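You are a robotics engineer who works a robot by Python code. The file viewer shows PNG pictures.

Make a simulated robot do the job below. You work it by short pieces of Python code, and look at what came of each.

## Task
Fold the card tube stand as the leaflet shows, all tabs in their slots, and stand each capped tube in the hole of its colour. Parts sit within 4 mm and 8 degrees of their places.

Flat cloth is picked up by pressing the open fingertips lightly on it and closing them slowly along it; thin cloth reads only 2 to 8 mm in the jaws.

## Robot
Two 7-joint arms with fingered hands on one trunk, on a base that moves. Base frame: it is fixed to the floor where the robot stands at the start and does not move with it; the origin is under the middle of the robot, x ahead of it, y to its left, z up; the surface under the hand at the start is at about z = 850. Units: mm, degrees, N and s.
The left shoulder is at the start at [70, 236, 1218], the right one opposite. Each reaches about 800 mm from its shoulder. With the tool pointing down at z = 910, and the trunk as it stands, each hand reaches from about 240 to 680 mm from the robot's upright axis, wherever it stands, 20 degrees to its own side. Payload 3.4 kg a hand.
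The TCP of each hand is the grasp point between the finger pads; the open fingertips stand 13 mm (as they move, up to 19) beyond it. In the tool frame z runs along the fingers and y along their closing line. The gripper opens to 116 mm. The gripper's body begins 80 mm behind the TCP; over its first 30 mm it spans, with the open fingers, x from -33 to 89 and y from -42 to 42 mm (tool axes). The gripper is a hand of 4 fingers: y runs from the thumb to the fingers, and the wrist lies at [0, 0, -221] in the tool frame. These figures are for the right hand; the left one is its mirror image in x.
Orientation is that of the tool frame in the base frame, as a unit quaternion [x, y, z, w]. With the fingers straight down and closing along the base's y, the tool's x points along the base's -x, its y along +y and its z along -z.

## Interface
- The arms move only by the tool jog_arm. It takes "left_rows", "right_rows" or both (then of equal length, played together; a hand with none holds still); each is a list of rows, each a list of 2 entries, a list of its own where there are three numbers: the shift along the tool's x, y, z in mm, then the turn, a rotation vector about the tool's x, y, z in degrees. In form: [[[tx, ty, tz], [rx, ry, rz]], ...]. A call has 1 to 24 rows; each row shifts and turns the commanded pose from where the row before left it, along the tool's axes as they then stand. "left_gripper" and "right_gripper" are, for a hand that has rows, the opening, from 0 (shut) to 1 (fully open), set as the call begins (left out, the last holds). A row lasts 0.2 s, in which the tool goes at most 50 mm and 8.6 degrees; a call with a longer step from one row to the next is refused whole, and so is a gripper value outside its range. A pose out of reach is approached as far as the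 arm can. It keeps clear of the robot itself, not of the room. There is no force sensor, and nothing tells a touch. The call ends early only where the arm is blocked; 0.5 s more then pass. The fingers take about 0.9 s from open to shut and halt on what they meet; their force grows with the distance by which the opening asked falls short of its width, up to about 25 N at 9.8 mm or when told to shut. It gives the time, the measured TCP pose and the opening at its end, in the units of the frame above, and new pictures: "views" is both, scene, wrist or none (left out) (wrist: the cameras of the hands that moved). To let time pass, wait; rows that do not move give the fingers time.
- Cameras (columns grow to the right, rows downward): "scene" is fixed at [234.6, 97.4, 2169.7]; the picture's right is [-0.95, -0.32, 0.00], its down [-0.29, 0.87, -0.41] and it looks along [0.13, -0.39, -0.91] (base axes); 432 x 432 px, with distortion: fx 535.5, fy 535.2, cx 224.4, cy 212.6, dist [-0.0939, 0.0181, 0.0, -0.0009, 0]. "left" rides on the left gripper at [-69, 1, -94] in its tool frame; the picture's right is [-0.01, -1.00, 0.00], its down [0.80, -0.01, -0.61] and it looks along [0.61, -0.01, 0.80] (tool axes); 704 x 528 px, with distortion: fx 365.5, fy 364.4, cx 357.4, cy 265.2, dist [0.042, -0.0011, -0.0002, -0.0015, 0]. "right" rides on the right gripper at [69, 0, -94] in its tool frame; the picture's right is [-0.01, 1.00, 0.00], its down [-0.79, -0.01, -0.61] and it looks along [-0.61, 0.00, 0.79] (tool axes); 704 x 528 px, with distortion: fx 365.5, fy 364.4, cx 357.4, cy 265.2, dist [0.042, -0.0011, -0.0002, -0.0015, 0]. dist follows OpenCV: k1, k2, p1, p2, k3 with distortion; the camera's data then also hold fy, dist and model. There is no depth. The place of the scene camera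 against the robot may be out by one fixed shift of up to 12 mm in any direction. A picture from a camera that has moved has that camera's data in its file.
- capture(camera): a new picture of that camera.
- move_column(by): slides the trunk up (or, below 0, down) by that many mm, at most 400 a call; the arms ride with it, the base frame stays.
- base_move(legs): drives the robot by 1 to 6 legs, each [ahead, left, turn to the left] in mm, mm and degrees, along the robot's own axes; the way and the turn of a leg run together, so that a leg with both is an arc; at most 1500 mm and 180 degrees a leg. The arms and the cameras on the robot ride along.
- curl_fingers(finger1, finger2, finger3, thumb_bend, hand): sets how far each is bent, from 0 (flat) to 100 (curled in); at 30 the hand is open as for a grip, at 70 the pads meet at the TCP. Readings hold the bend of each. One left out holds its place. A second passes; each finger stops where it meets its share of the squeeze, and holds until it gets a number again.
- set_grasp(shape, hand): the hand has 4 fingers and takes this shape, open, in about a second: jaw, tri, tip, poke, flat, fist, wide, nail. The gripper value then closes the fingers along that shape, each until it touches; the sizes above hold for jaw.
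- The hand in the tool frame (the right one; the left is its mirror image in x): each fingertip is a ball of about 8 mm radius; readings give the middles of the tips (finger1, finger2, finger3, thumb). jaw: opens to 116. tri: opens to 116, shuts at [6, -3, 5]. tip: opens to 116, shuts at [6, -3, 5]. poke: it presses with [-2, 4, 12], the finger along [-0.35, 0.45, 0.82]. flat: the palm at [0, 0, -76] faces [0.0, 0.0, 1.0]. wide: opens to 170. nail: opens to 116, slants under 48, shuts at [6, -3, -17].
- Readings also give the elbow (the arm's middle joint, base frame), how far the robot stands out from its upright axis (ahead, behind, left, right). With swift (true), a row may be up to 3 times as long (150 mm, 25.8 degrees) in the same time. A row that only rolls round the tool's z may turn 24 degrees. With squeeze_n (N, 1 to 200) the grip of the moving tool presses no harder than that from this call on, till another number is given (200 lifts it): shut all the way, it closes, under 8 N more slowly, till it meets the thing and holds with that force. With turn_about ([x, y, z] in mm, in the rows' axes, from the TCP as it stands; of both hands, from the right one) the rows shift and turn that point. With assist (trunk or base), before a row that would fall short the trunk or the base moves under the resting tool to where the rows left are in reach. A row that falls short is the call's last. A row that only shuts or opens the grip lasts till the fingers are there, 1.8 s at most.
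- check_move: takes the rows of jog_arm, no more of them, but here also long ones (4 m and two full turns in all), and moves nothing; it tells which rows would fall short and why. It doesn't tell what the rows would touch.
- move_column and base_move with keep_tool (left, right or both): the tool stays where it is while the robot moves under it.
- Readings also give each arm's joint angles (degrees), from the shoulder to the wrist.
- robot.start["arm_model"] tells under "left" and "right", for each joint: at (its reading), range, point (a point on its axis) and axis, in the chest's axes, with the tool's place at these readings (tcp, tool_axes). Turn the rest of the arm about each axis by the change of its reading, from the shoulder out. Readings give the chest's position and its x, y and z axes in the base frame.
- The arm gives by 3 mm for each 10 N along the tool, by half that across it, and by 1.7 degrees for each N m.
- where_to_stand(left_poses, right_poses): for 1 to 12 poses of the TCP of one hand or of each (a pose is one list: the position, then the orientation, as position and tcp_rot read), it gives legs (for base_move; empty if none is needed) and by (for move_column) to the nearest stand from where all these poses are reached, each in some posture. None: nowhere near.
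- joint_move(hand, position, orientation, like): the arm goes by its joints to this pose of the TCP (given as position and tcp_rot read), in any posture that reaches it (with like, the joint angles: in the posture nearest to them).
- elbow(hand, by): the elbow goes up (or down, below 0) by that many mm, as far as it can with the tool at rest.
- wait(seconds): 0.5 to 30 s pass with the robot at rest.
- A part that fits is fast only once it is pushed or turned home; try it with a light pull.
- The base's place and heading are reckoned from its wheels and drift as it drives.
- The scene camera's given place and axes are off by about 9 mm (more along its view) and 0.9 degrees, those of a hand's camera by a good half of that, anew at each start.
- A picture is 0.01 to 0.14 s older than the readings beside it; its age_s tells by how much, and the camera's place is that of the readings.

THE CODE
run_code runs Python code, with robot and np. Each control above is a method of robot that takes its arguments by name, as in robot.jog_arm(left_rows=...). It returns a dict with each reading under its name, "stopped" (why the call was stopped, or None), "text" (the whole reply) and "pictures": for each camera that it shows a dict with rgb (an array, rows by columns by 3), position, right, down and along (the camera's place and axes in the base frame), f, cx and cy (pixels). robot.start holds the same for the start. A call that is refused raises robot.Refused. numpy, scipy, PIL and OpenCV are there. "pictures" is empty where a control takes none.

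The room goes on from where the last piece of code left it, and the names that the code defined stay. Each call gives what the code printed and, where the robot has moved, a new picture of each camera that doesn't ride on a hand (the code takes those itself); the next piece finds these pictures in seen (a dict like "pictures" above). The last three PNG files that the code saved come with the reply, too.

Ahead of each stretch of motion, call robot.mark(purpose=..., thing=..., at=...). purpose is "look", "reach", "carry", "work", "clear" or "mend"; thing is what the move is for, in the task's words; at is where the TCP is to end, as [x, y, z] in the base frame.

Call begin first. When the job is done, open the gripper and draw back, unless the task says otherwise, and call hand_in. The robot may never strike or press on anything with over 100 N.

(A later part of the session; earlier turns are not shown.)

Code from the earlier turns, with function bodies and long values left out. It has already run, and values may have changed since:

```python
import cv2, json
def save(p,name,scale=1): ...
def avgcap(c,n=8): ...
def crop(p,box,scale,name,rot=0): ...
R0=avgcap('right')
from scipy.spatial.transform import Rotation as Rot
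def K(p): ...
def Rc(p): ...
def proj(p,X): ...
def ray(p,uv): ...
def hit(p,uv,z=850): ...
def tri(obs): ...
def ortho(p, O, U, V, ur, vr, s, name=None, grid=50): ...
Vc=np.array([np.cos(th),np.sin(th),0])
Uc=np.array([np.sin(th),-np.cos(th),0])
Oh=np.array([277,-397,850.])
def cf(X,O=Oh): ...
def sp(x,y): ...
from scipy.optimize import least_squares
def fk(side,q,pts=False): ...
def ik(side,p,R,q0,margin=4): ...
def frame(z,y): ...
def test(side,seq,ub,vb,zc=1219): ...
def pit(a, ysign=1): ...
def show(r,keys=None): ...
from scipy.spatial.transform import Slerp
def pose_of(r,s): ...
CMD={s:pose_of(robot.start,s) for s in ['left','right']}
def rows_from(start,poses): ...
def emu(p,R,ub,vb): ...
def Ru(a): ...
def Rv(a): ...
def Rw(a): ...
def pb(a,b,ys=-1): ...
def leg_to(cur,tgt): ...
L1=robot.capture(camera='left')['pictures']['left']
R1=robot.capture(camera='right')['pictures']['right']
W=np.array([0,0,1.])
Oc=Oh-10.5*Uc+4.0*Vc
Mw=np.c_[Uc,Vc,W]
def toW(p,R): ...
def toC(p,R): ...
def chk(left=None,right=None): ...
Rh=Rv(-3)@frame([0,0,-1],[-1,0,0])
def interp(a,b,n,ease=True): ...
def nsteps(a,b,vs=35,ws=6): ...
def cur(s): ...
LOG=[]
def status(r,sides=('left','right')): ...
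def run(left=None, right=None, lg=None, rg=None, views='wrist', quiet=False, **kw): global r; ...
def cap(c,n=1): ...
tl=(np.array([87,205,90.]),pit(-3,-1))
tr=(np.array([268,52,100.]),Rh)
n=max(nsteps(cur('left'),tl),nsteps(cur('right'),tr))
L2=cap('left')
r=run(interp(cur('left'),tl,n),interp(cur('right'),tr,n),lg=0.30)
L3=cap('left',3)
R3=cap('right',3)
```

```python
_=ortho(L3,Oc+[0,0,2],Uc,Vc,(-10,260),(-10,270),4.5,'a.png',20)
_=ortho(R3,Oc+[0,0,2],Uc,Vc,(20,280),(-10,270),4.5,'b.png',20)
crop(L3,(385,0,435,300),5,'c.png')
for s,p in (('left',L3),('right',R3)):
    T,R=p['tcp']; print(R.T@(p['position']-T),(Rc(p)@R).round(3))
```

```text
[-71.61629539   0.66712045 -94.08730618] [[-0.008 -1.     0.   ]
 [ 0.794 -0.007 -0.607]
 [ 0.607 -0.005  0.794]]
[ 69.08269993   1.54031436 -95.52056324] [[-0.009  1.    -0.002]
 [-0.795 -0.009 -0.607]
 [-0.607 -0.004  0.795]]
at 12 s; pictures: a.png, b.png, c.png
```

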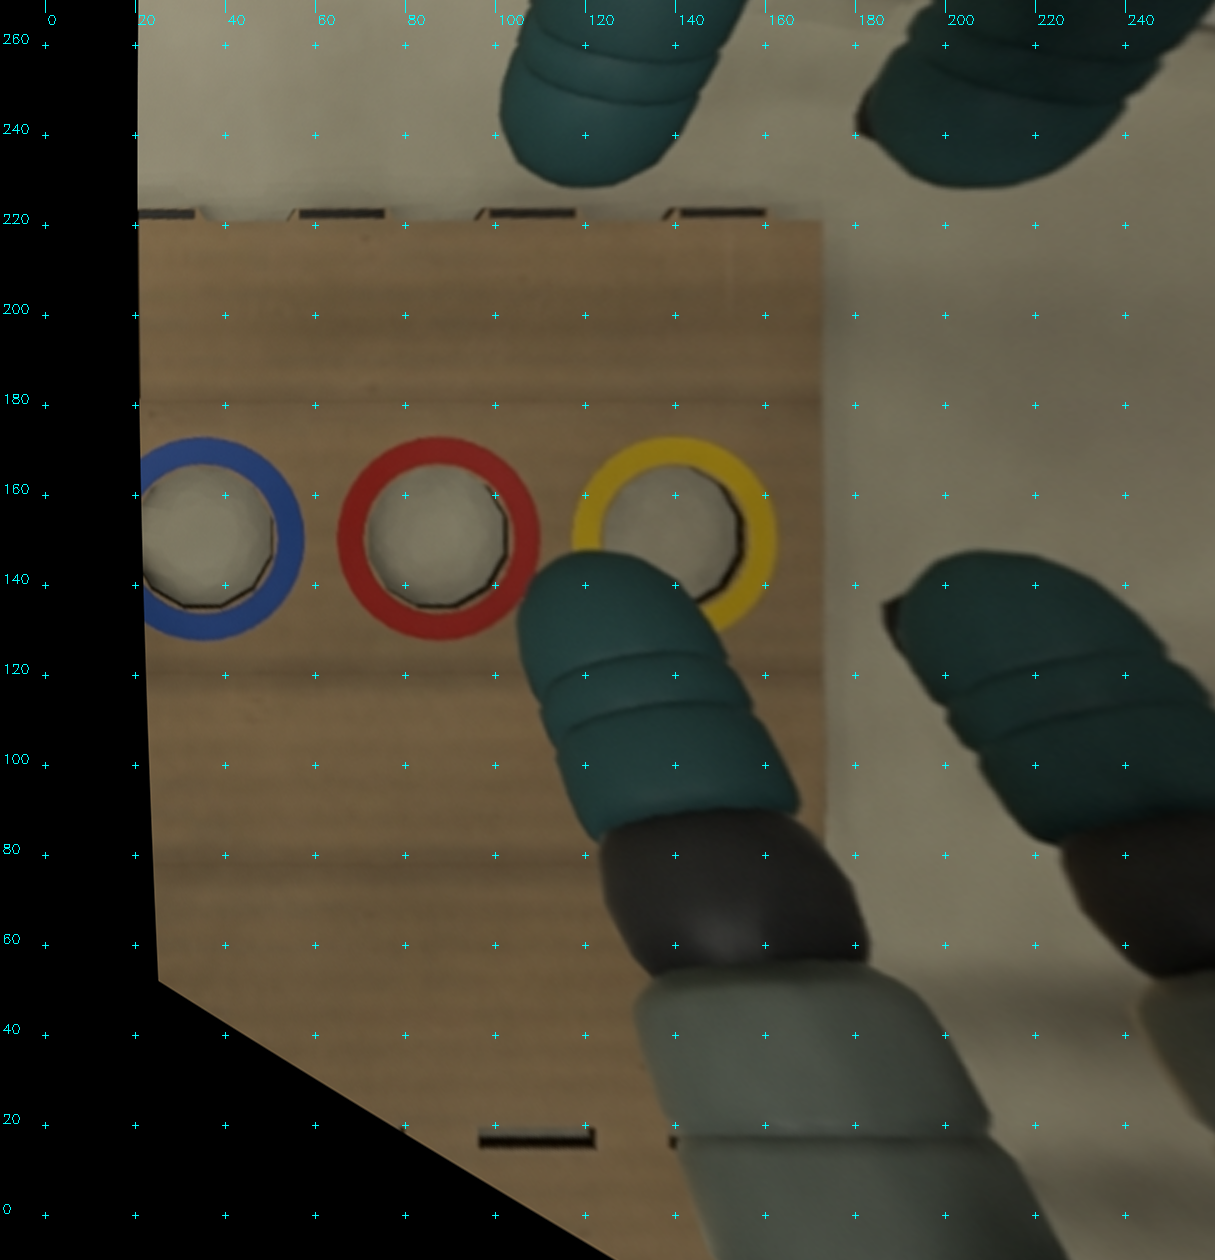

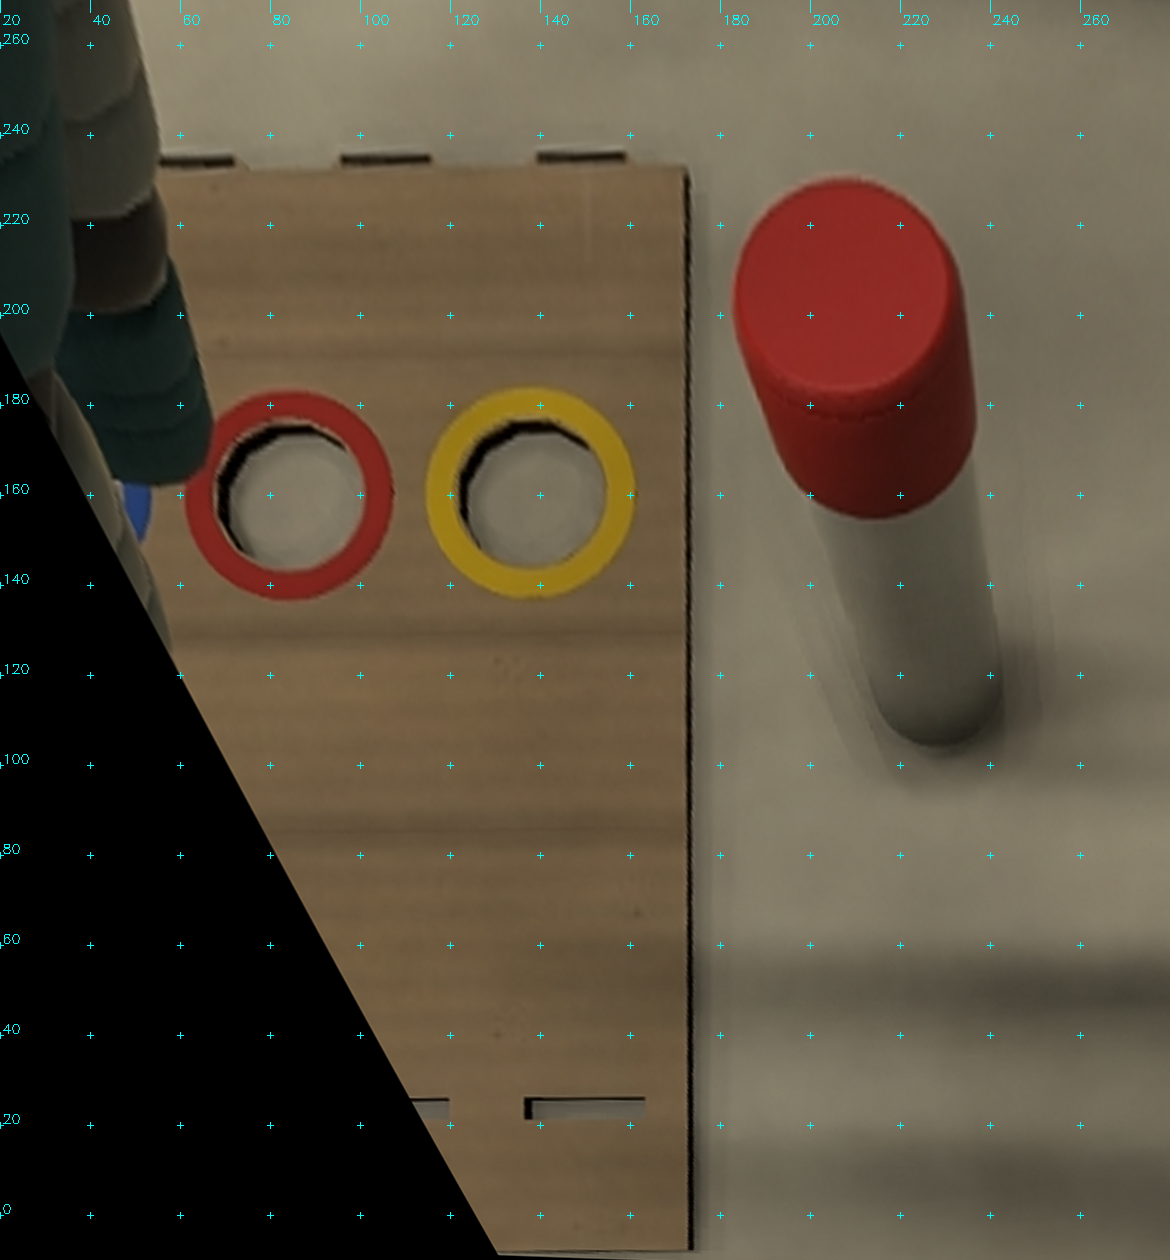

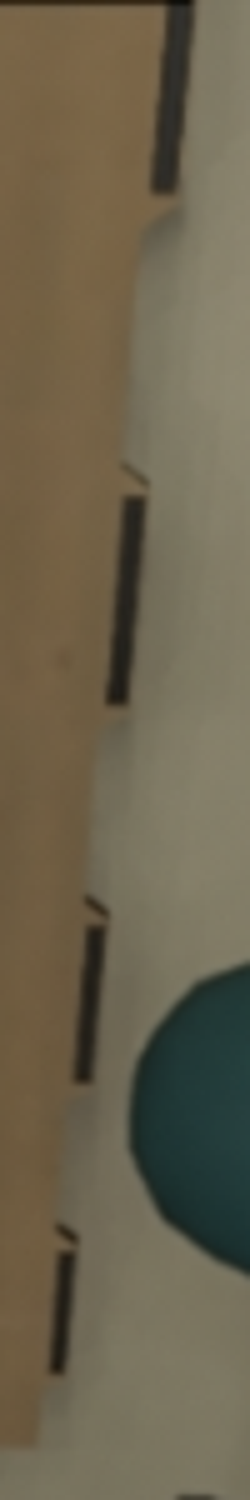

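```python
c=robot.capture(camera='left'); print([k for k in c.keys()])
from scipy.ndimage import map_coordinates, gaussian_filter
def feat(p,kind):
    a=p['rgb'].astype(float)
    if kind=='brown': return a[...,0]-a[...,2]
    if kind=='G': return a[...,1]
    if kind=='B': return a[...,2]
    if kind=='R': return a[...,0]
    if kind=='teal': return a[...,1]-a[...,0]
    if kind=='L': return a.mean(-1)
def edge_search(F,uv,nrm,rad,sign,minG=2):
    ts=np.arange(-rad,rad+.01,.25)
    P=uv[:,None,:]+ts[None,:,None]*nrm[:,None,:]
    v=map_coordinates(F,[P[...,1],P[...,0]],order=1,mode='nearest')
    v=gaussian_filter(v,(0,2.5),mode='nearest'); g=np.gradient(v,axis=1)*4
    g=np.abs(g) if sign==0 else g*sign
    i=np.argmax(g,1); ok=(i>1)&(i<len(ts)-2)&(g.max(1)>minG)
    i=np.clip(i,1,len(ts)-2); k=np.arange(len(uv)); a,b,c_=g[k,i-1],g[k,i],g[k,i+1]
    t=ts[i]+.25*.5*(a-c_)/np.minimum(a-2*b+c_,-1e-9)
    ok&=(uv[:,0]>3)&(uv[:,1]>3)&(uv[:,0]<F.shape[1]-4)&(uv[:,1]<F.shape[0]-4)
    return uv+np.clip(t,-rad,rad)[:,None]*nrm,ok
# manual seeds (1x px) for a first PnP of each picture
def h2(x,y): return [(x+.5)/2-.5,(y+.5)/2-.5]
def orth2uv(p,O,u,v): return proj(p,O+u*Uc+v*Vc)
seeds={
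 'L1':(L1,Oh+[0,0,3],[((0,0),(-9.3,4.3)),((173,0),(161.2,4.3)),((22,30),(12.8,34.2)),((151,30),(139.2,34.3)),((0,90),(-9.2,94)),((173,90),(161.2,94.5))]),
 'L3':(L3,Oc+[0,0,2],[((33.5,163),(35,150.2)),((86.5,163),(87.5,150.3)),((139.5,163),(139.8,150.4)),((173,234.5),(172.8,221)),((108,30),(109.2,17))]),
 'R3':(R3,Oc+[0,0,2],[((86.5,163),(84.3,160)),((139.5,163),(137.8,160.5)),((173,234.5),(172,233)),((151,30),(149.8,23.8)),((173,0),(172.5,-7.8))]),
 'R0':(R0,Oh,[((33.5,163),(34,162.5)),((86.5,163),(87.5,162.5)),((139.5,163),(141,162.7)),((173,234.5),(175,234.5)),((0,234.5),(0.5,234.2)),((0,90),(0,89))])}
def pnp(p,X,uv,init=None):
    def mk(x):
        q=dict(p); Rm=Rot.from_rotvec(x[3:]).as_matrix()@Rc(p); q['position']=p['position']+x[:3]; q['right'],q['down'],q['along']=Rm; return q
    s=least_squares(lambda x:np.r_[(proj(mk(x),X)-uv).ravel(),x[3:]*20],np.zeros(6)); return mk(s.x),s
loc={}
for k,(p,O,l) in seeds.items():
    X=np.array([Oc+a[0]*Uc+a[1]*Vc+2*W for a,b in l]); uv=np.array([orth2uv(p,O,*b) for a,b in l])
    loc[k],s=pnp(p,X,uv); print(k,(Mw.T@s.x[:3]).round(1),np.degrees(s.x[3:]).round(2),np.abs(s.fun).max().round(2))
_=ortho(loc['L3'],Oc+[0,0,2],Uc,Vc,(10,190),(10,250),5.5,'a.png',10)
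_=ortho(loc['R3'],Oc+[0,0,2],Uc,Vc,(50,190),(-10,250),5.5,'b.png',10)
save(L2,'c.png',2)
```

```text
['stopped', 'text', 'taken', 'pictures']
L1 [ 5.9 -6.1  4.4] [-1.09  0.74  0.24] 0.61
L3 [-2.8 11.4  1.2] [ 0.38 -0.44 -0.22] 0.25
R3 [-1.3  5.5 -9. ] [ 0.62 -0.28 -0.58] 0.89
R0 [-8.7  3.4 -1.7] [ 0.49 -0.23 -0.03] 0.18
at 12 s; pictures: a.png, b.png, c.png
```

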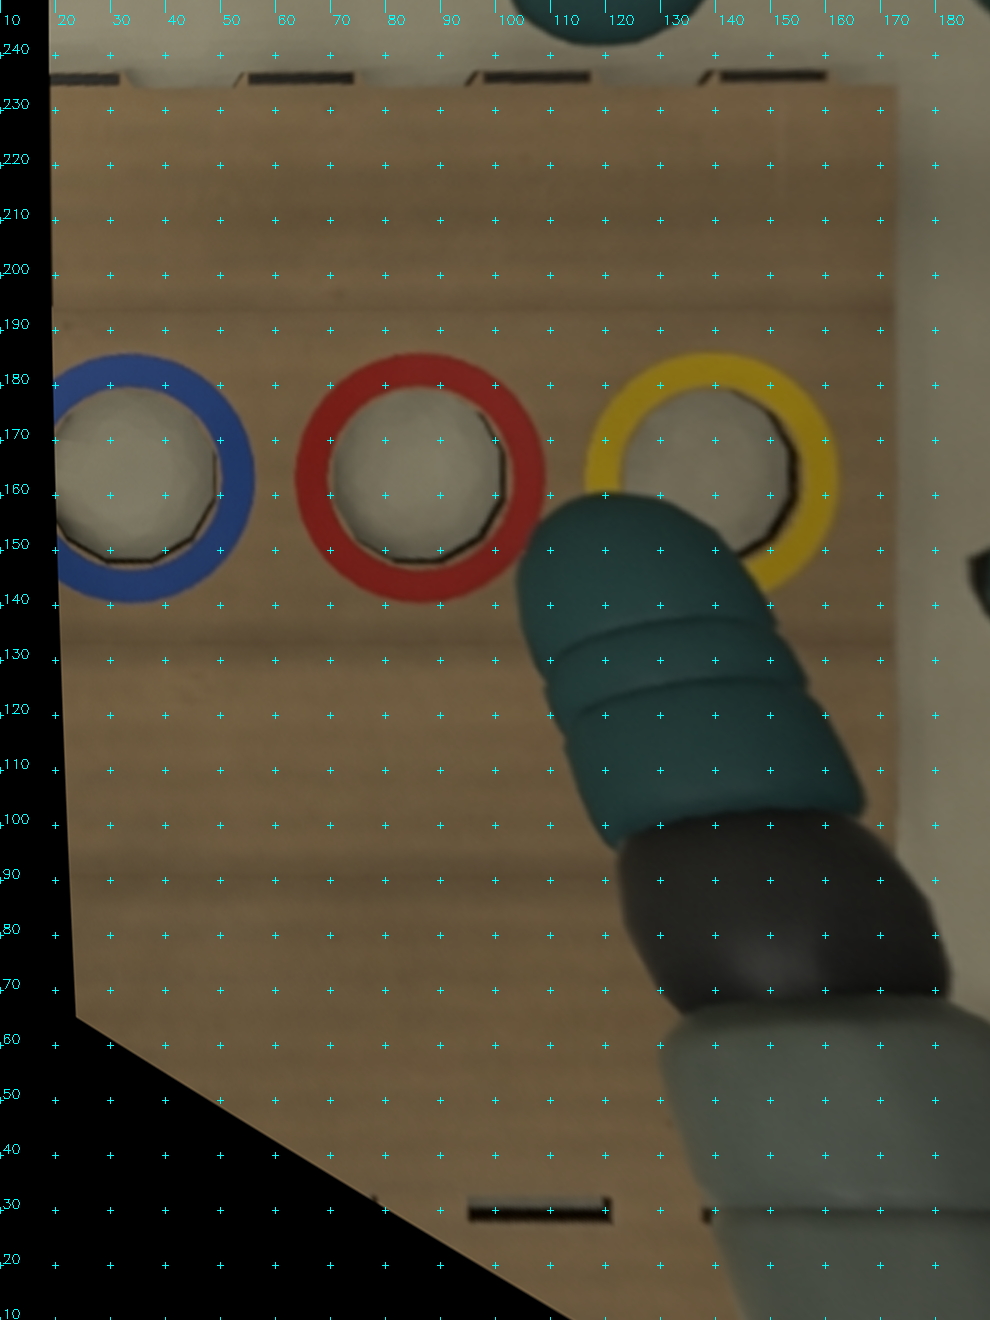

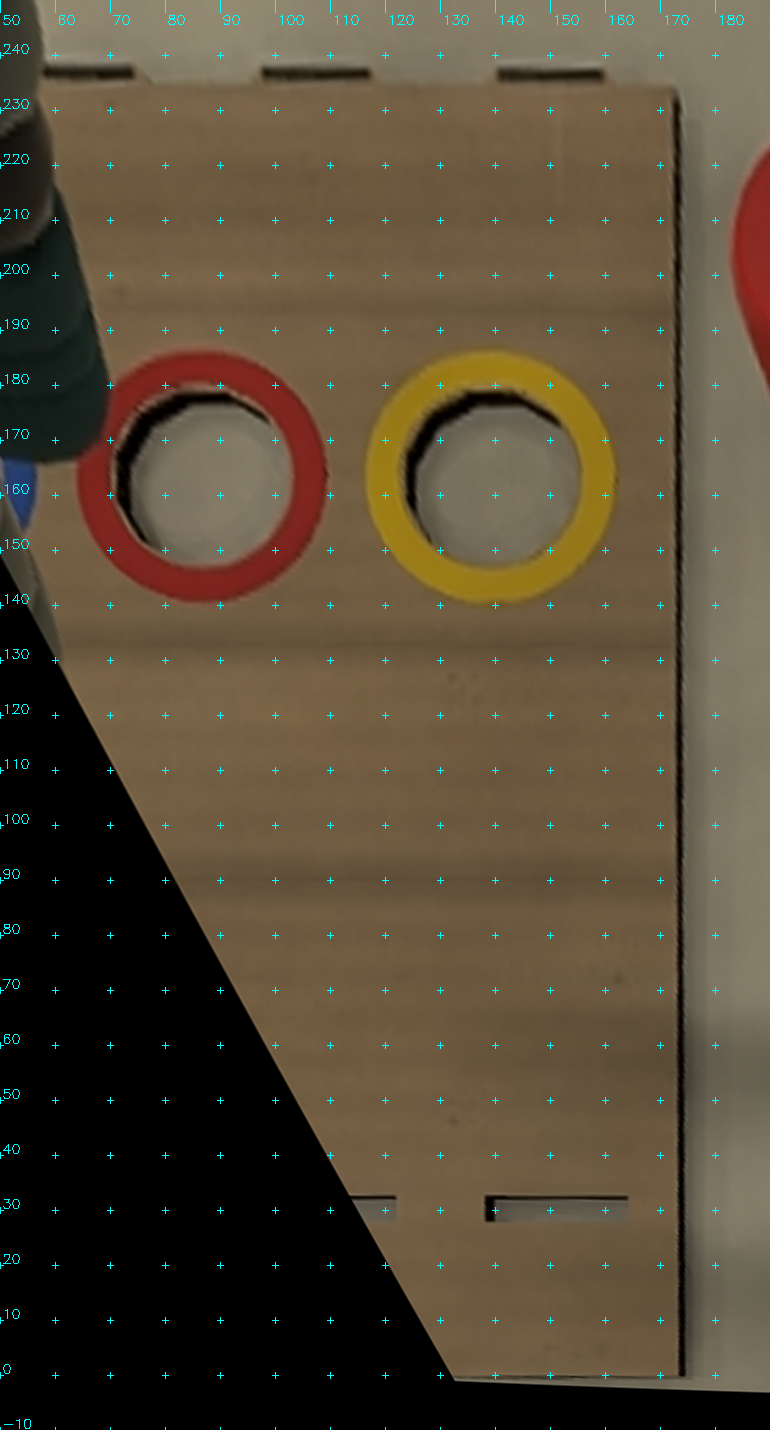

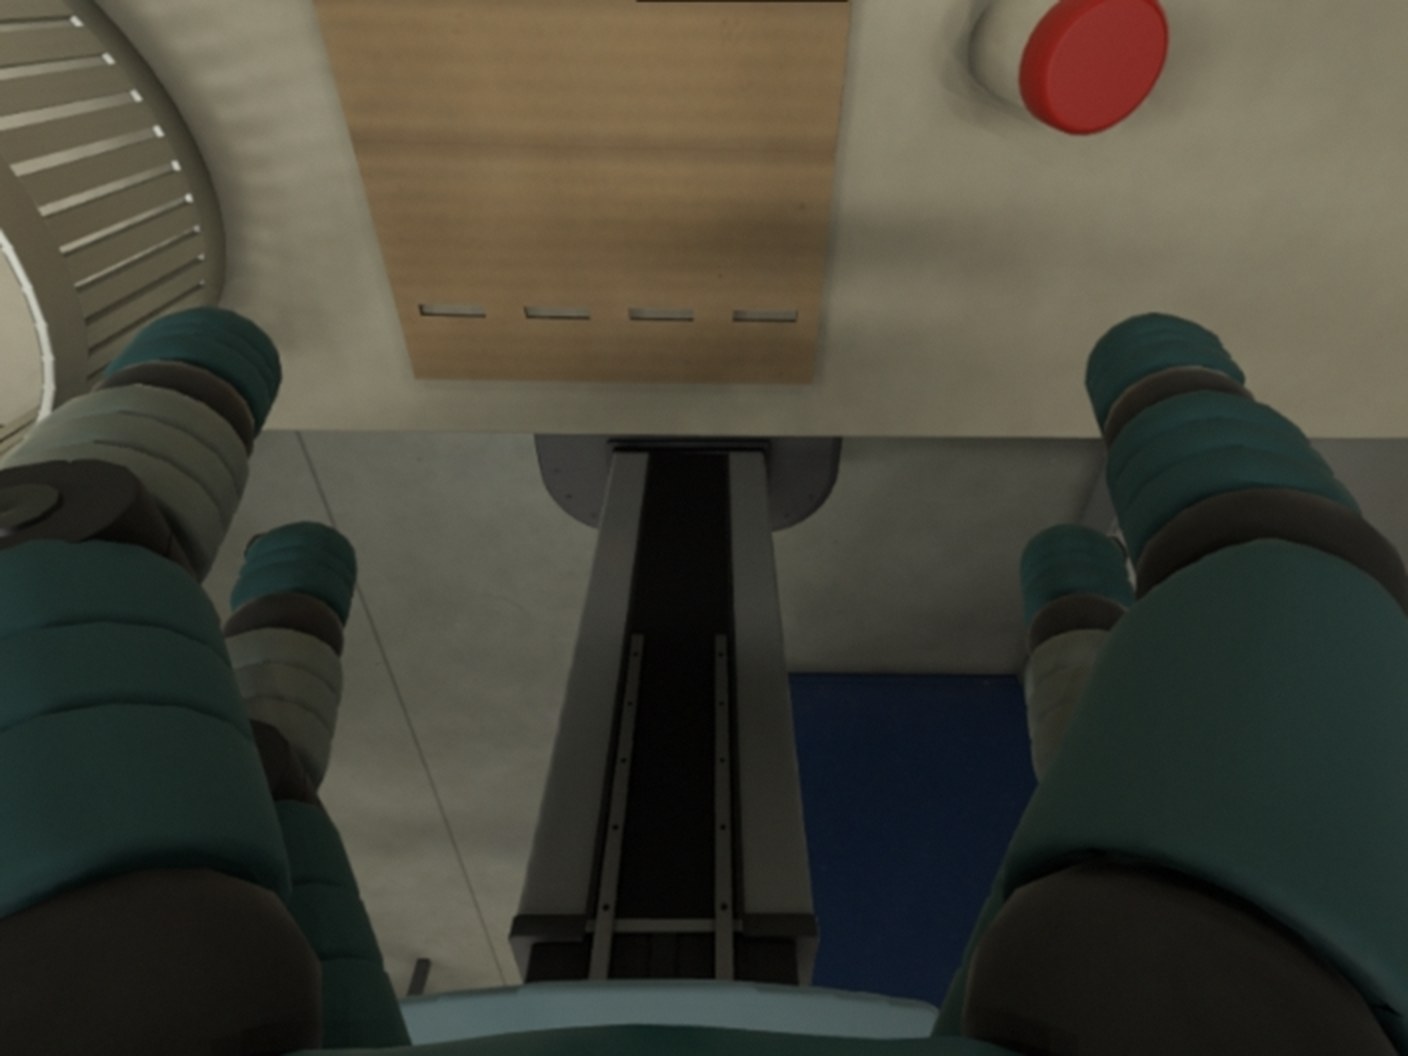

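```python
loc['L2']=dict(L2); 
X=np.array([Oc+a[0]*Uc+a[1]*Vc+2*W for a in [(0,0),(173,0),(22,30),(151,30),(0,90),(173,90)]])
loc['L2'],s=pnp(L2,X,np.array([h2(415,378),h2(813,383),h2(452,311),h2(765,317),h2(350,147),h2(836,156)]))
G0=dict(Wd=173,L=234.5,vh=163,hp=52.7,Rr=22.7,s0=27.7,s1=32.5,sl=13,sp=43)
def curves(G):
    C=[]
    for i,kind,sg in [(-1,'brown',1),(0,'G',1),(1,'B',1)]:
        a=np.linspace(0,2*np.pi,48,endpoint=False); n=np.c_[np.cos(a),np.sin(a)]
        C.append((('ring',i),np.array([G['Wd']/2+i*G['hp'],G['vh']])+G['Rr']*n,n,kind,sg))
    def line(tag,a,b,n,N,kind='brown',sg=-1):
        C.append((tag,np.linspace(a,b,N),np.tile(n,(N,1)).astype(float),kind,sg))
    line(('left',),(0,4),(0,230),(-1,0),50); line(('right',),(G['Wd'],4),(G['Wd'],230),(1,0),50); line(('near',),(4,0),(169,0),(0,-1),40)
    for u0,u1 in [(2,8),(37,50),(80,93),(123,136),(165,171)]: line(('far',),(u0,G['L']),(u1,G['L']),(0,1),5)
    for i in [-1.5,-.5,.5,1.5]:
        uc=G['Wd']/2+i*G['sp']
        line(('s0',),(uc-10,G['s0']),(uc+10,G['s0']),(0,1),5); line(('s1',),(uc-10,G['s1']),(uc+10,G['s1']),(0,-1),5)
        line(('sl',i,-1),(uc-G['sl'],29.5),(uc-G['sl'],30.7),(1,0),2); line(('sl',i,1),(uc+G['sl'],29.5),(uc+G['sl'],30.7),(-1,0),2)
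    return C
def fingermask(p):
    a=gaussian_filter(p['rgb'].astype(float),(1,1,0)); m=((a[...,1]-a[...,0])>0)
    return cv2.dilate(m.astype(np.uint8),np.ones((11,11)))>0
def extract(p,G,O):
    out=[]; fm=fingermask(p)
    for tag,P,N,kind,sg in curves(G):
        X=O+P[:,:1]*Uc+P[:,1:]*Vc; T=np.c_[-N[:,1],N[:,0]]
        uv=proj(p,X); tt=proj(p,X+.1*(T[:,:1]*Uc+T[:,1:]*Vc))-uv; nn=proj(p,X+.1*(N[:,:1]*Uc+N[:,1:]*Vc))-uv
        n=np.c_[-tt[:,1],tt[:,0]]; n/=np.linalg.norm(n,axis=1,keepdims=True)+1e-12; n*=np.sign((n*nn).sum(1))[:,None]
        e,ok=edge_search(feat(p,kind),uv,n,2.5,sg,3)
        if tag!=('ring',-1):
            ii=np.clip(e.round().astype(int),0,[703,527]); ok&=~fm[ii[:,1],ii[:,0]]
        if ok.sum(): out.append((tag,e[ok]))
    return out
EX={k:extract(loc[k],G0,Oc+2*W) for k in loc}
def resid(tag,P,G):
    u,v=P[:,0],P[:,1]; t=tag[0]
    if t=='ring': return np.hypot(u-G['Wd']/2-tag[1]*G['hp'],v-G['vh'])-G['Rr']
    if t=='left': return u
    if t=='right': return u-G['Wd']
    if t=='near': return v
    if t=='far': return v-G['L']
    if t in('s0','s1'): return v-G[t]
    return u-(G['Wd']/2+tag[1]*G['sp']+tag[2]*G['sl'])
# fingertip outlines
NOM={'left':(np.array([-70.,1,-94]),np.array([[-0.008,-1,0],[0.794,-0.007,-0.607],[0.607,-0.005,0.794]])),'right':(np.array([69.5,0.5,-94]),np.array([[-0.009,1,-0.002],[-0.795,-0.009,-0.607],[-0.607,-0.004,0.795]]))}
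def tipedge(p,c,rad,a0,a1):
    a=np.radians(np.linspace(a0,a1,20)); n=np.c_[np.cos(a),-np.sin(a)]
    e,ok=edge_search(feat(p,'R'),np.array(h2(*c))+rad/2*n,n,6,1,3); return e[ok]
TIPS={'left':[((-19,25,-17),tipedge(L3,(478,443),64,-30,100)),((-19,-25,-17),tipedge(L3,(886,443),64,80,230)),((19,25,-17),tipedge(L3,(523,655),52,-60,55)),((19,-25,-17),tipedge(L3,(850,655),52,125,240)),
 ((-19,66,5),tipedge(L1,(212,372),66,-10,120)),((-19,-66,5),tipedge(L1,(1152,378),66,60,190)),((19,66,5),tipedge(L1,(302,572),52,-10,110)),((19,-66,5),tipedge(L1,(1072,575),52,70,190))],
 'right':[((19,-66,5),tipedge(R0,(252,425),66,-10,120)),((19,66,5),tipedge(R0,(1202,410),66,60,190)),((-19,-66,5),tipedge(R0,(342,615),52,-10,110)),((-19,66,5),tipedge(R0,(1115,604),52,70,190)),
 ((19,12.3,-18),tipedge(R1,(842,512),66,135,250)),((-19,12.3,-18),tipedge(R1,(820,716),52,140,250)),((-19,-12.3,-18),tipedge(R1,(646,718),52,-60,40))]}
RAW={'L1':(L1,'left'),'L2':(L2,'left'),'L3':(L3,'left'),'R3':(R3,'right'),'R0':(R0,'right')}
def corr(p,m,extra=None):
    q=dict(p); R=Rc(p); m=np.array(m,float)
    if extra is not None: m=m+extra
    q['position']=p['position']+R.T@m[:3]; q['right'],q['down'],q['along']=Rot.from_rotvec(np.radians(m[3:])).as_matrix()@R; return q
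def toolcam(s,m):
    q=dict(L1); q['position']=NOM[s][0]; q['right'],q['down'],q['along']=NOM[s][1]; return corr(q,m)
gk=list(G0)
def unpack(x):
    return dict(zip(gk,x[:9])),x[9:13],x[13:16],{'left':x[16:22],'right':x[22:28]},x[28],x[29:].reshape(-1,6)
def fun(x,parts=False):
    G,cp,cp0,M,rb,ex=unpack(x); res=[]; info={}
    for j,(k,(p,s)) in enumerate(RAW.items()):
        q=corr(p,M[s],ex[j]); c=cp0 if k=='R0' else cp
        rr=[]
        for tag,e in EX[k]:
            H=hit(q,e,850+cp[3]); d=np.linalg.norm(H-q['position'],axis=1)
            P=((H-Oc)@Mw)[:,:2]-c[:2]; a=np.radians(c[2]); P=P@np.array([[np.cos(a),-np.sin(a)],[np.sin(a),np.cos(a)]])
            rr.append(resid(tag,P,G)*365/d/0.5)
        info[k]=np.concatenate(rr)*0.5; res+=rr; res.append(ex[j]/[.6,.6,.6,.1,.1,.1])
    for s in TIPS:
        q=toolcam(s,M[s]); rr=[]
        for c,e in TIPS[s]:
            d=ray(q,e); v=np.array(c)-q['position']; rr.append(np.linalg.norm(np.cross(d,v),axis=1)-rb); res.append(rr[-1]/1.5)
        info[s]=[np.round(a.mean(),2) for a in rr]
        res.append(M[s]/[5,5,5,.6,.6,.6])
    res.append([(rb-8)/.3])
    return info if parts else np.concatenate(res)
x0=np.r_[[G0[k] for k in gk],0,0,0,2.5,10,-4,0,np.zeros(12),8,np.zeros(30)]
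s=least_squares(fun,x0,loss='soft_l1',f_scale=1.5); G,cp,cp0,MNT,rb,ex=unpack(s.x)
sd=np.sqrt(np.diag(np.linalg.inv(s.jac.T@s.jac)))
print({k:round(v,2) for k,v in G.items()}); print('card',cp.round(2),sd[9:13].round(2),cp0.round(2)); print({k:v.round(2) for k,v in MNT.items()},rb); print(ex.round(2))
for k,v in fun(s.x,True).items(): print(k,(len(v),np.median(np.abs(v)).round(2)) if k in RAW else v)
for s_ in NOM: print(s_,toolcam(s_,MNT[s_])['position'].round(1))
```

```text
{'Wd': np.float64(170.21), 'L': np.float64(232.67), 'vh': np.float64(162.28), 'hp': np.float64(52.43), 'Rr': np.float64(22.49), 's0': np.float64(27.96), 's1': np.float64(32.65), 'sl': np.float64(12.94), 'sp': np.float64(42.1)}
card [ 7.83 -6.53  0.06  2.05] [0.63 0.65 0.14 0.8 ] [11.79 -4.4  -0.26]
{'left': array([ 4.29,  3.86,  3.79,  0.06, -0.22, -0.2 ]), 'right': array([-2.21, -3.43,  5.84,  0.19, -0.04, -0.3 ])} 7.932394438101518
[[ 0.13  0.31  0.12  0.06 -0.03 -0.  ]
 [-0.07 -0.43 -0.06 -0.06  0.05  0.02]
 [-0.09  0.34 -0.45  0.01 -0.02 -0.02]
 [ 0.1  -0.37  0.58 -0.07  0.04  0.04]
 [ 0.    0.12 -0.16  0.03 -0.04 -0.03]]
L1 (151, np.float64(0.1))
L2 (151, np.float64(0.14))
L3 (173, np.float64(0.14))
R3 (186, np.float64(0.16))
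R0 (244, np.float64(0.14))
left [np.float64(0.05), np.float64(0.07), np.float64(0.06), np.float64(0.13), np.float64(-0.32), np.float64(-0.29), np.float64(-0.14), np.float64(-0.17)]
right [np.float64(-0.0), np.float64(0.27), np.float64(0.47), np.float64(0.5), np.float64(-0.08), np.float64(-0.34), np.float64(-0.3)]
left [-64.7  -3.3 -93.3]
right [ 68.7  -1.7 -87.3]
at 12 s; pictures: none, as the robot has not moved
```

```python
Oc=Oc+cp[0]*Uc+cp[1]*Vc; Oc[2]=849.6
def cc(p): return corr(p,MNT[p['cam']])
R0['cam']='right'; R1['cam']='right'
im=ortho(cc(L3),Oc+[0,0,2.5],Uc,Vc,(25,55),(60,240),10,None,0).astype(float); im2=ortho(cc(L3),Oc+[0,0,2.5],Uc,Vc,(58,62),(60,240),10,None,0).astype(float)
prof=im[...,0].mean(1); vs=240-np.arange(len(prof))/10
for a,b in [(82,98),(125,138),(187,199)]:
    m=(vs>a)&(vs<b); print(a,b,vs[m][np.argmin(prof[m])].round(1),np.round(prof[m][::10]))
def onx(s,px,x):
    q=toolcam(s,MNT[s]); d=ray(q,h2(*px))[0]; return (q['position']+d*(x-q['position'][0])/d[0]).round(1)
print('nail f2',[onx('left',q,19) for q in [(523,655),(400,730),(200,840)]],'nail tip',onx('left',(533,600),19),onx('left',(843,600),19))
print('nail f1',[onx('left',q,-19) for q in [(478,443),(307,506)]])
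print('wide f2',[onx('right',q,-19) for q in [(1340,675),(1325,745),(1275,880)]])
print('open f2',[onx('left',q,19) for q in [(302,572),(285,640),(270,775)]])
print('curl f2',[onx('right',q,-19) for q in [(820,716),(955,780),(1190,850)]],onx('right',(800,660),-19))
crop(R3,(560,280,704,528),5,'a.png'); crop(L3,(90,280,310,450),6,'b.png')
# red tube
q=cc(R3); print(Mw.T@(tri([(q,h2(877,688)),(cc(L2),h2(1105,62)),(cc(L3),h2(408,858))])[0]-Oc))
```

```text
82 98 90.8 [107. 107. 104. 101.  99.  97.  95.  92.  94.  95.  96.  99. 102. 105.
 106. 105.]
125 138 132.9 [107. 104. 100.  97.  95.  93.  96.  98. 101. 105. 109. 111. 112.]
187 199 192.9 [112. 113. 111. 108. 105. 103. 100. 104. 106. 107. 109. 109.]
nail f2 [array([ 19. ,  25. , -15.6]), array([ 19. ,  38.8, -29.3]), array([ 19. ,  56.6, -44.8])] nail tip [19.  25.9 -3.3] [ 19.  -25.9  -3.1]
nail f1 [array([-19. ,  24.5, -16.4]), array([-19. ,  38.9, -29.7])]
wide f2 [array([-19. ,  92.1, -11.2]), array([-19. ,  81.7, -23.7]), array([-19. ,  63.5, -42.5])]
open f2 [array([19. , 66.4,  3.8]), array([ 19. ,  61.9, -12.3]), array([ 19. ,  52.8, -36.1])]
curl f2 [array([-19. ,  13. , -18.4]), array([-19. ,  29.9, -29.2]), array([-19. ,  55.7, -38.9])] [-19.   11.2  -7.4]
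[223.52567004 122.98389546  73.72659083]
at 12 s; pictures: a.png, b.png
```

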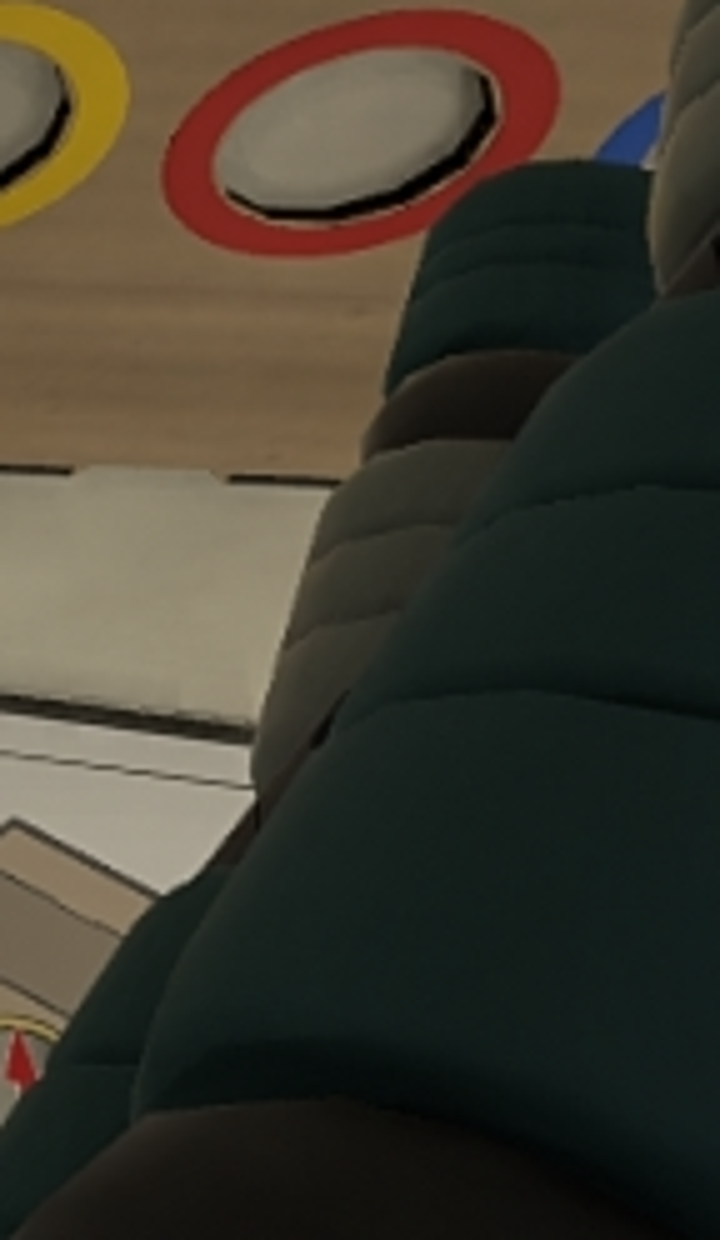

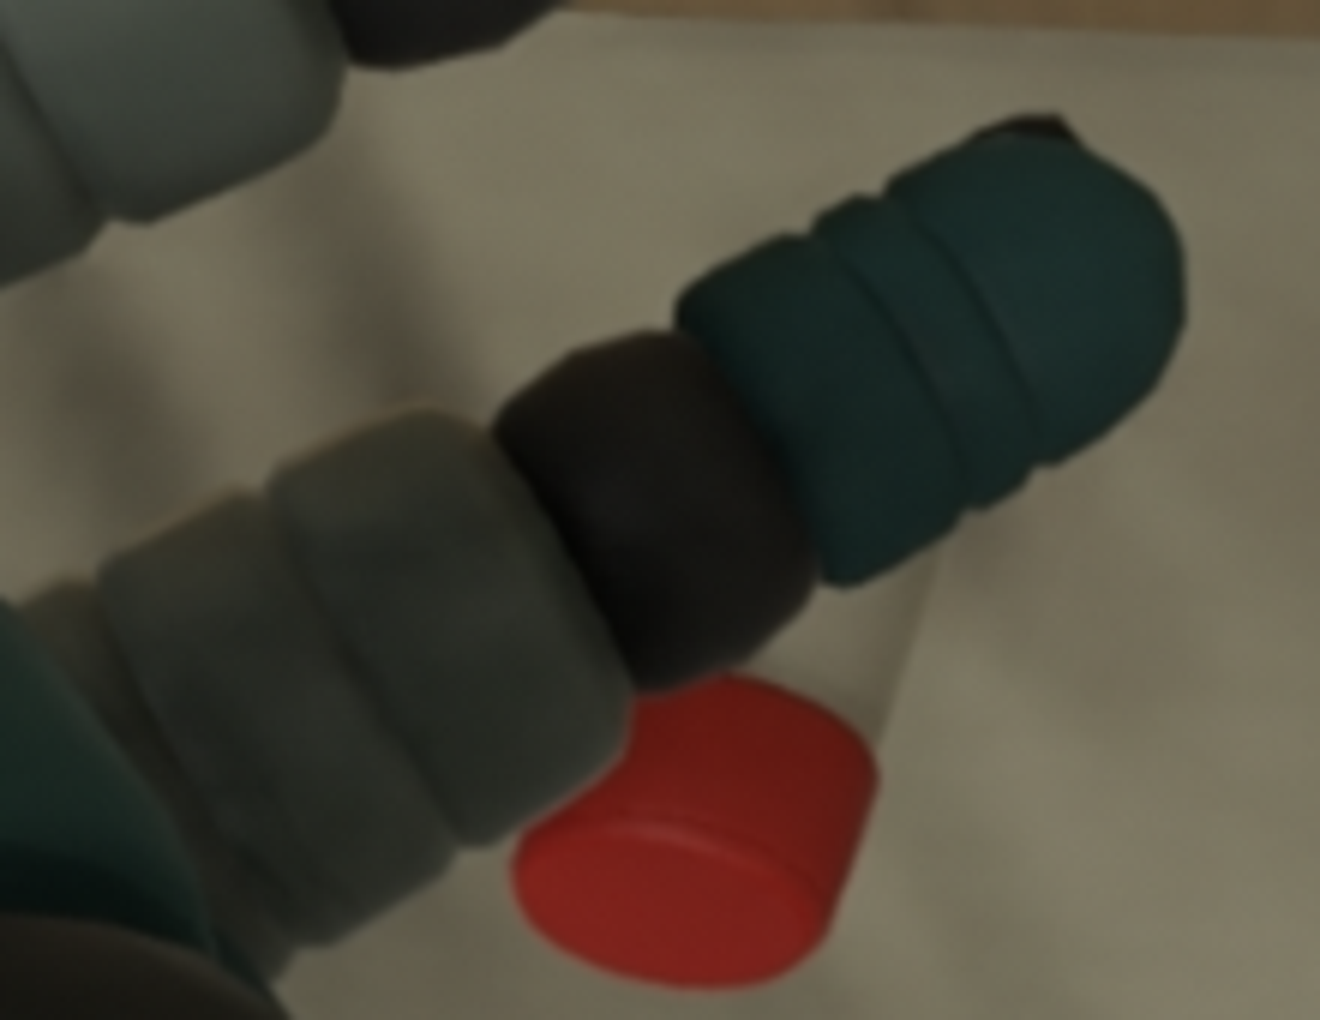

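```python
C1,C2,C3,LE=90.8,132.9,192.9,232.7
def at_tip(pt,R,tip): return (np.array(pt,float)-R@np.array(tip,float),R)
Rh=Rv(-4)@frame([0,0,-1],[-1,0,0]); TW=[0,93,-12.3]
print(cur('left'),cur('right'))
Rn=pit(-9,-1); TN=[0,-23,-17]
a=at_tip((162,61.5,32),Rh,TW); b=at_tip((162,61.5,14),Rh,TW)
la=at_tip((64,245,34),Rn,TN); lb=at_tip((64,245,15),Rn,TN)
Rp=interp(cur('right'),a,5)+interp(a,b,3); Lp=interp(cur('left'),la,5)+interp(la,lb,3)
c=chk(Lp+[at_tip((64,245,3),Rn,TN)],Rp+[at_tip((162,61.5,3),Rh,TW)])
```

```text
(array([ 79.16503292, 211.52920997,  90.4       ]), array([[ 1.00000000e+00,  1.19728487e-17, -7.52619742e-18],
       [ 4.42596229e-18, -9.98629535e-01, -5.23359562e-02],
       [-5.20238709e-18,  5.23359562e-02, -9.98629535e-01]])) (array([260.16503292,  58.52920997, 100.4       ]), array([[-1.85531262e-16, -9.98629535e-01,  5.23359562e-02],
       [-1.00000000e+00,  2.28442848e-16, -1.10327729e-17],
       [ 0.00000000e+00, -5.23359562e-02, -9.98629535e-01]]))
every row is in reach
left fingertips at the last pose, as now bent (base frame): [[439.0, -512.0, 860.0], [423.0, -547.0, 860.0], [469.0, -566.0, 852.0], [484.0, -532.0, 852.0]]
right fingertips at the last pose, as now bent (base frame): [[250.0, -557.0, 853.0], [285.0, -572.0, 854.0], [212.0, -743.0, 867.0], [178.0, -730.0, 868.0]]
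at 12 s; pictures: scene
```

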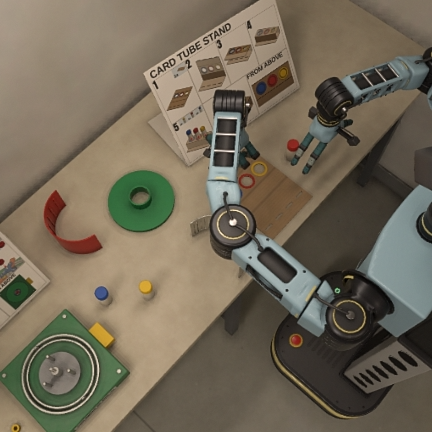

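```python
def hitc(p,px,z=0,two=True): return (Mw.T@(hit(cc(p),h2(*px) if two else px,Oc[2]+z)[0]-Oc)).round(1)
e=[hitc(L3,q) for q in [(1225,20),(1130,200),(1030,400)]]; print(e)
assert e[1][1]>298
robot.mark(purpose='reach',thing='card tube stand (base panel and tab edge)',at=toW(*lb)[0].round().tolist())
r=run(Lp,Rp,lg=0.26)
L4=cap('left',3); R4=cap('right',3)
save(L4,'a.png',2); save(R4,'b.png',2)
```

```text
[array([ 22. , 309.2,   0. ]), array([ 54.3, 303.1,   0. ]), array([104.4, 294.8,   0. ])]
left pos [ 65.3 217.4   3.1] err [ 1.3 -2.2  1.3] [ 0.03  0.14 -0.13] open 29.9 bend [64.0, 64.0, 64.0, 48.0] q [82, 0, -93, 41, -88, 88, 41]
   tips tool [[-18.6, 22.7, -17.0], [19.0, 23.7, -16.5], [19.3, -22.9, -16.6], [-18.7, -23.2, -16.8]]
   tips card [[46.7, 197.6, 23.5], [84.3, 196.5, 23.0], [84.7, 242.5, 15.9], [46.7, 243.0, 16.1]]
right pos [255.7  60.5   8.8] err [ 0.1 -1.   0.6] [-0.3   0.31  0.23] open 168.8 bend [0.0, 0.0, 0.0, 0.0] q [66, 48, -78, 119, -109, 95, 160]
   tips tool [[20.0, 93.0, -11.2], [-19.0, 93.1, -12.4], [-19.1, -93.0, -12.4], [18.5, -94.8, -13.6]]
   tips card [[162.2, 40.1, 14.1], [161.9, 79.1, 15.1], [347.6, 80.1, 27.1], [349.5, 42.5, 28.6]]
t 14.1 stopped None chest z 1158.2
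at 14 s; pictures: scene, a.png, b.png
```

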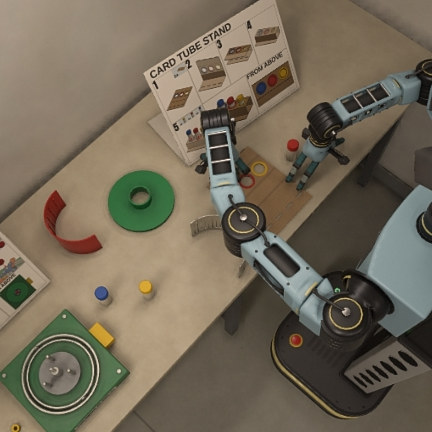

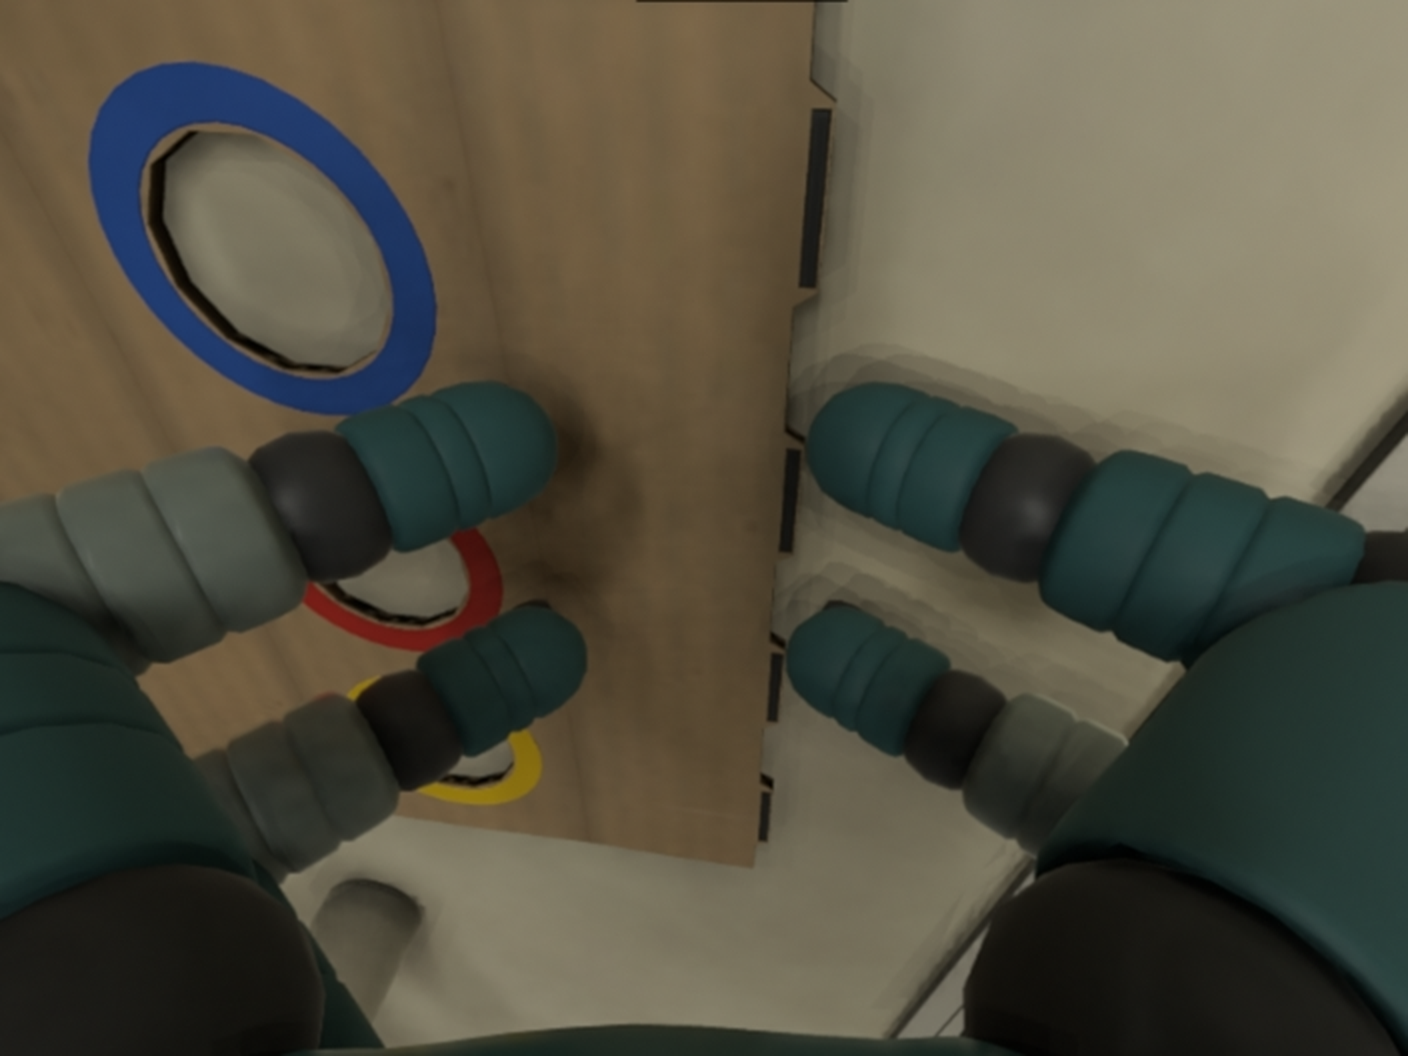

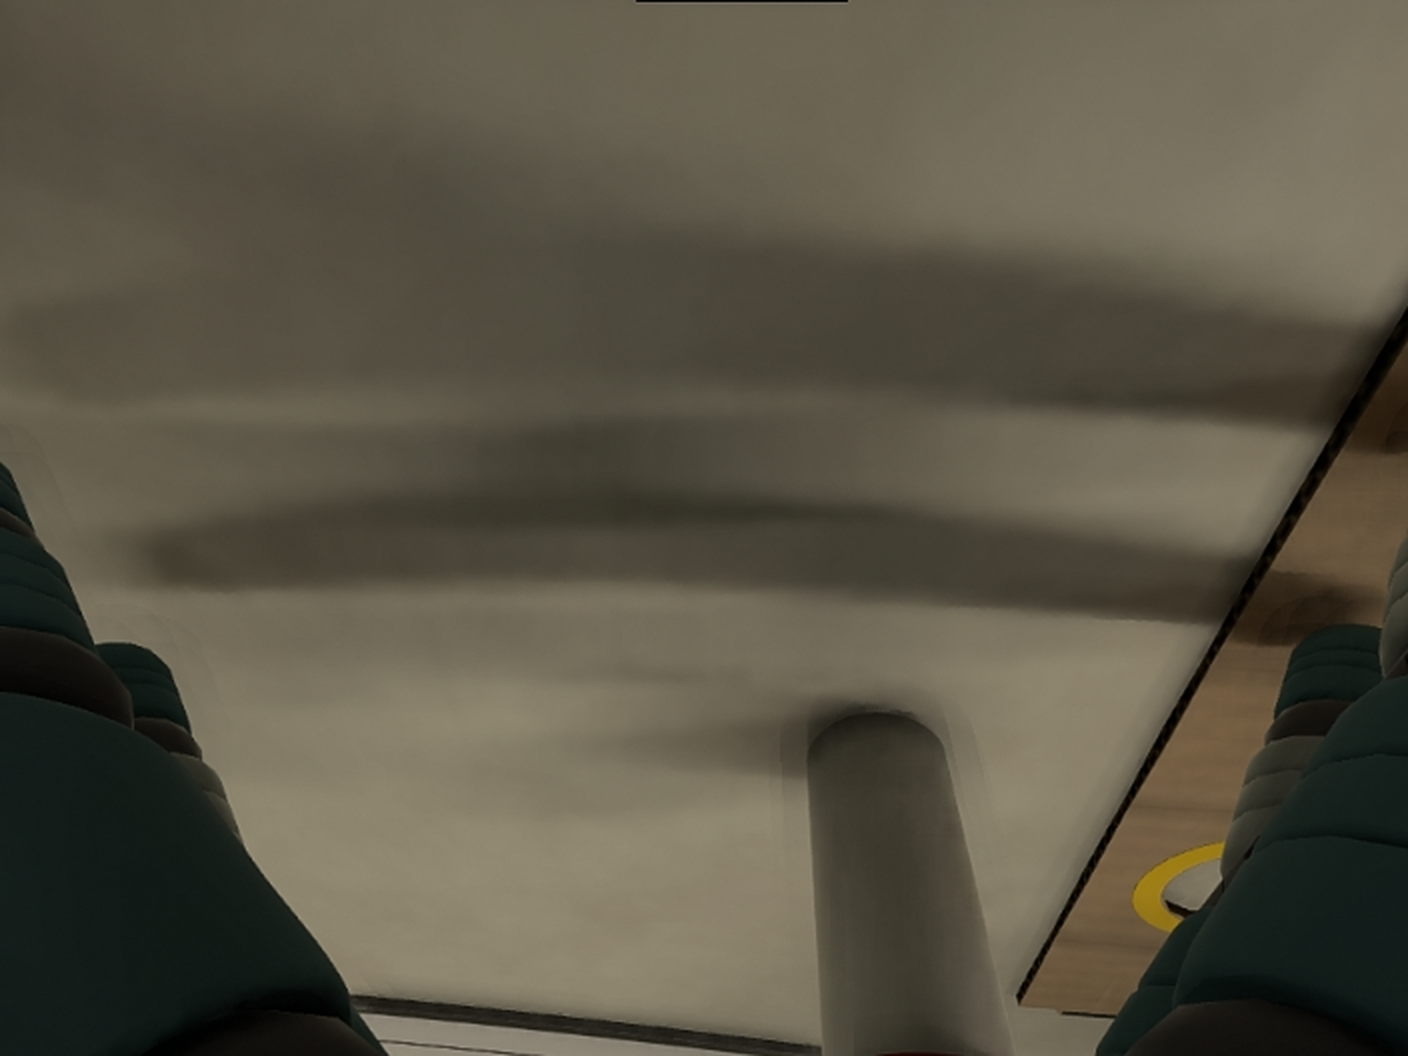

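```python
def curves_fit(p,Gm=None,it=2,verbose=True):
    q=cc(p)
    for i in range(it):
        E=extract(q,G,Oc+2.5*W)
        q0=cc(p)
        def mk(x):
            z=dict(q0); z['position']=q0['position']+x[:3]; z['right'],z['down'],z['along']=Rc(q0)@Rot.from_rotvec(np.radians(x[3:])).as_matrix().T; return z
        def f(x):
            z=mk(x); rr=[]
            for tag,e in E:
                H=hit(z,e,Oc[2]+2.5); d=np.linalg.norm(H-z['position'],axis=1)
                rr.append(resid(tag,((H-Oc)@Mw)[:,:2],G)*365/d/0.5)
            return np.r_[np.concatenate(rr),x[3:]/.3,x[:3]/5]
        s=least_squares(f,np.zeros(6),loss='cauchy'); q=mk(s.x)
    if verbose: print('cam shift',(Mw.T@s.x[:3]).round(2),(Mw.T@s.x[3:]).round(2),'med',np.median(np.abs(s.fun)).round(2),len(s.fun))
    return q
def tool_from_cam(q,s):
    t=toolcam(s,MNT[s]); R=Rc(q).T@Rc(t); return toC(q['position']-R@t['position'],R)
q=curves_fit(L4); p,R=tool_from_cam(q,'left'); print(p.round(1),np.degrees(Rot.from_matrix(R@Rn.T).as_rotvec()).round(2)); print((p+np.array(r['left_fingertips'])@R.T).round(1))
print('right edge by right cam',[hitc(R4,x,2.5) for x in [(1406,322),(1250,602),(1023,997)]],[hitc(R4,x,0) for x in [(1406,306),(1240,598),(1016,997)]])
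crop(L4,(370,20,460,440),3.4,'a.png',90)
_=ortho(cc(R4),Oc+[0,0,2.5],Uc,Vc,(130,250),(20,240),6,'b.png',10)
```

```text
cam shift [ 0.63  0.57 -0.6 ] [-0.07  0.06 -0.12] med 0.29 133
[ 64.5 218.6   2.2] [-0.02  0.18 -0.17]
[[ 45.9 198.9  22.6]
 [ 83.5 197.7  22.1]
 [ 83.9 243.7  14.9]
 [ 45.9 244.2  15.2]]
right edge by right cam [array([171.6,  29. ,   2.5]), array([169.8,  75.9,   2.5]), array([169.4, 230.3,   2.5])] [array([170.6,  27.9,   0. ]), array([169.6,  77.3,   0. ]), array([169.2, 236.9,   0. ])]
at 14 s; pictures: a.png, b.png
```

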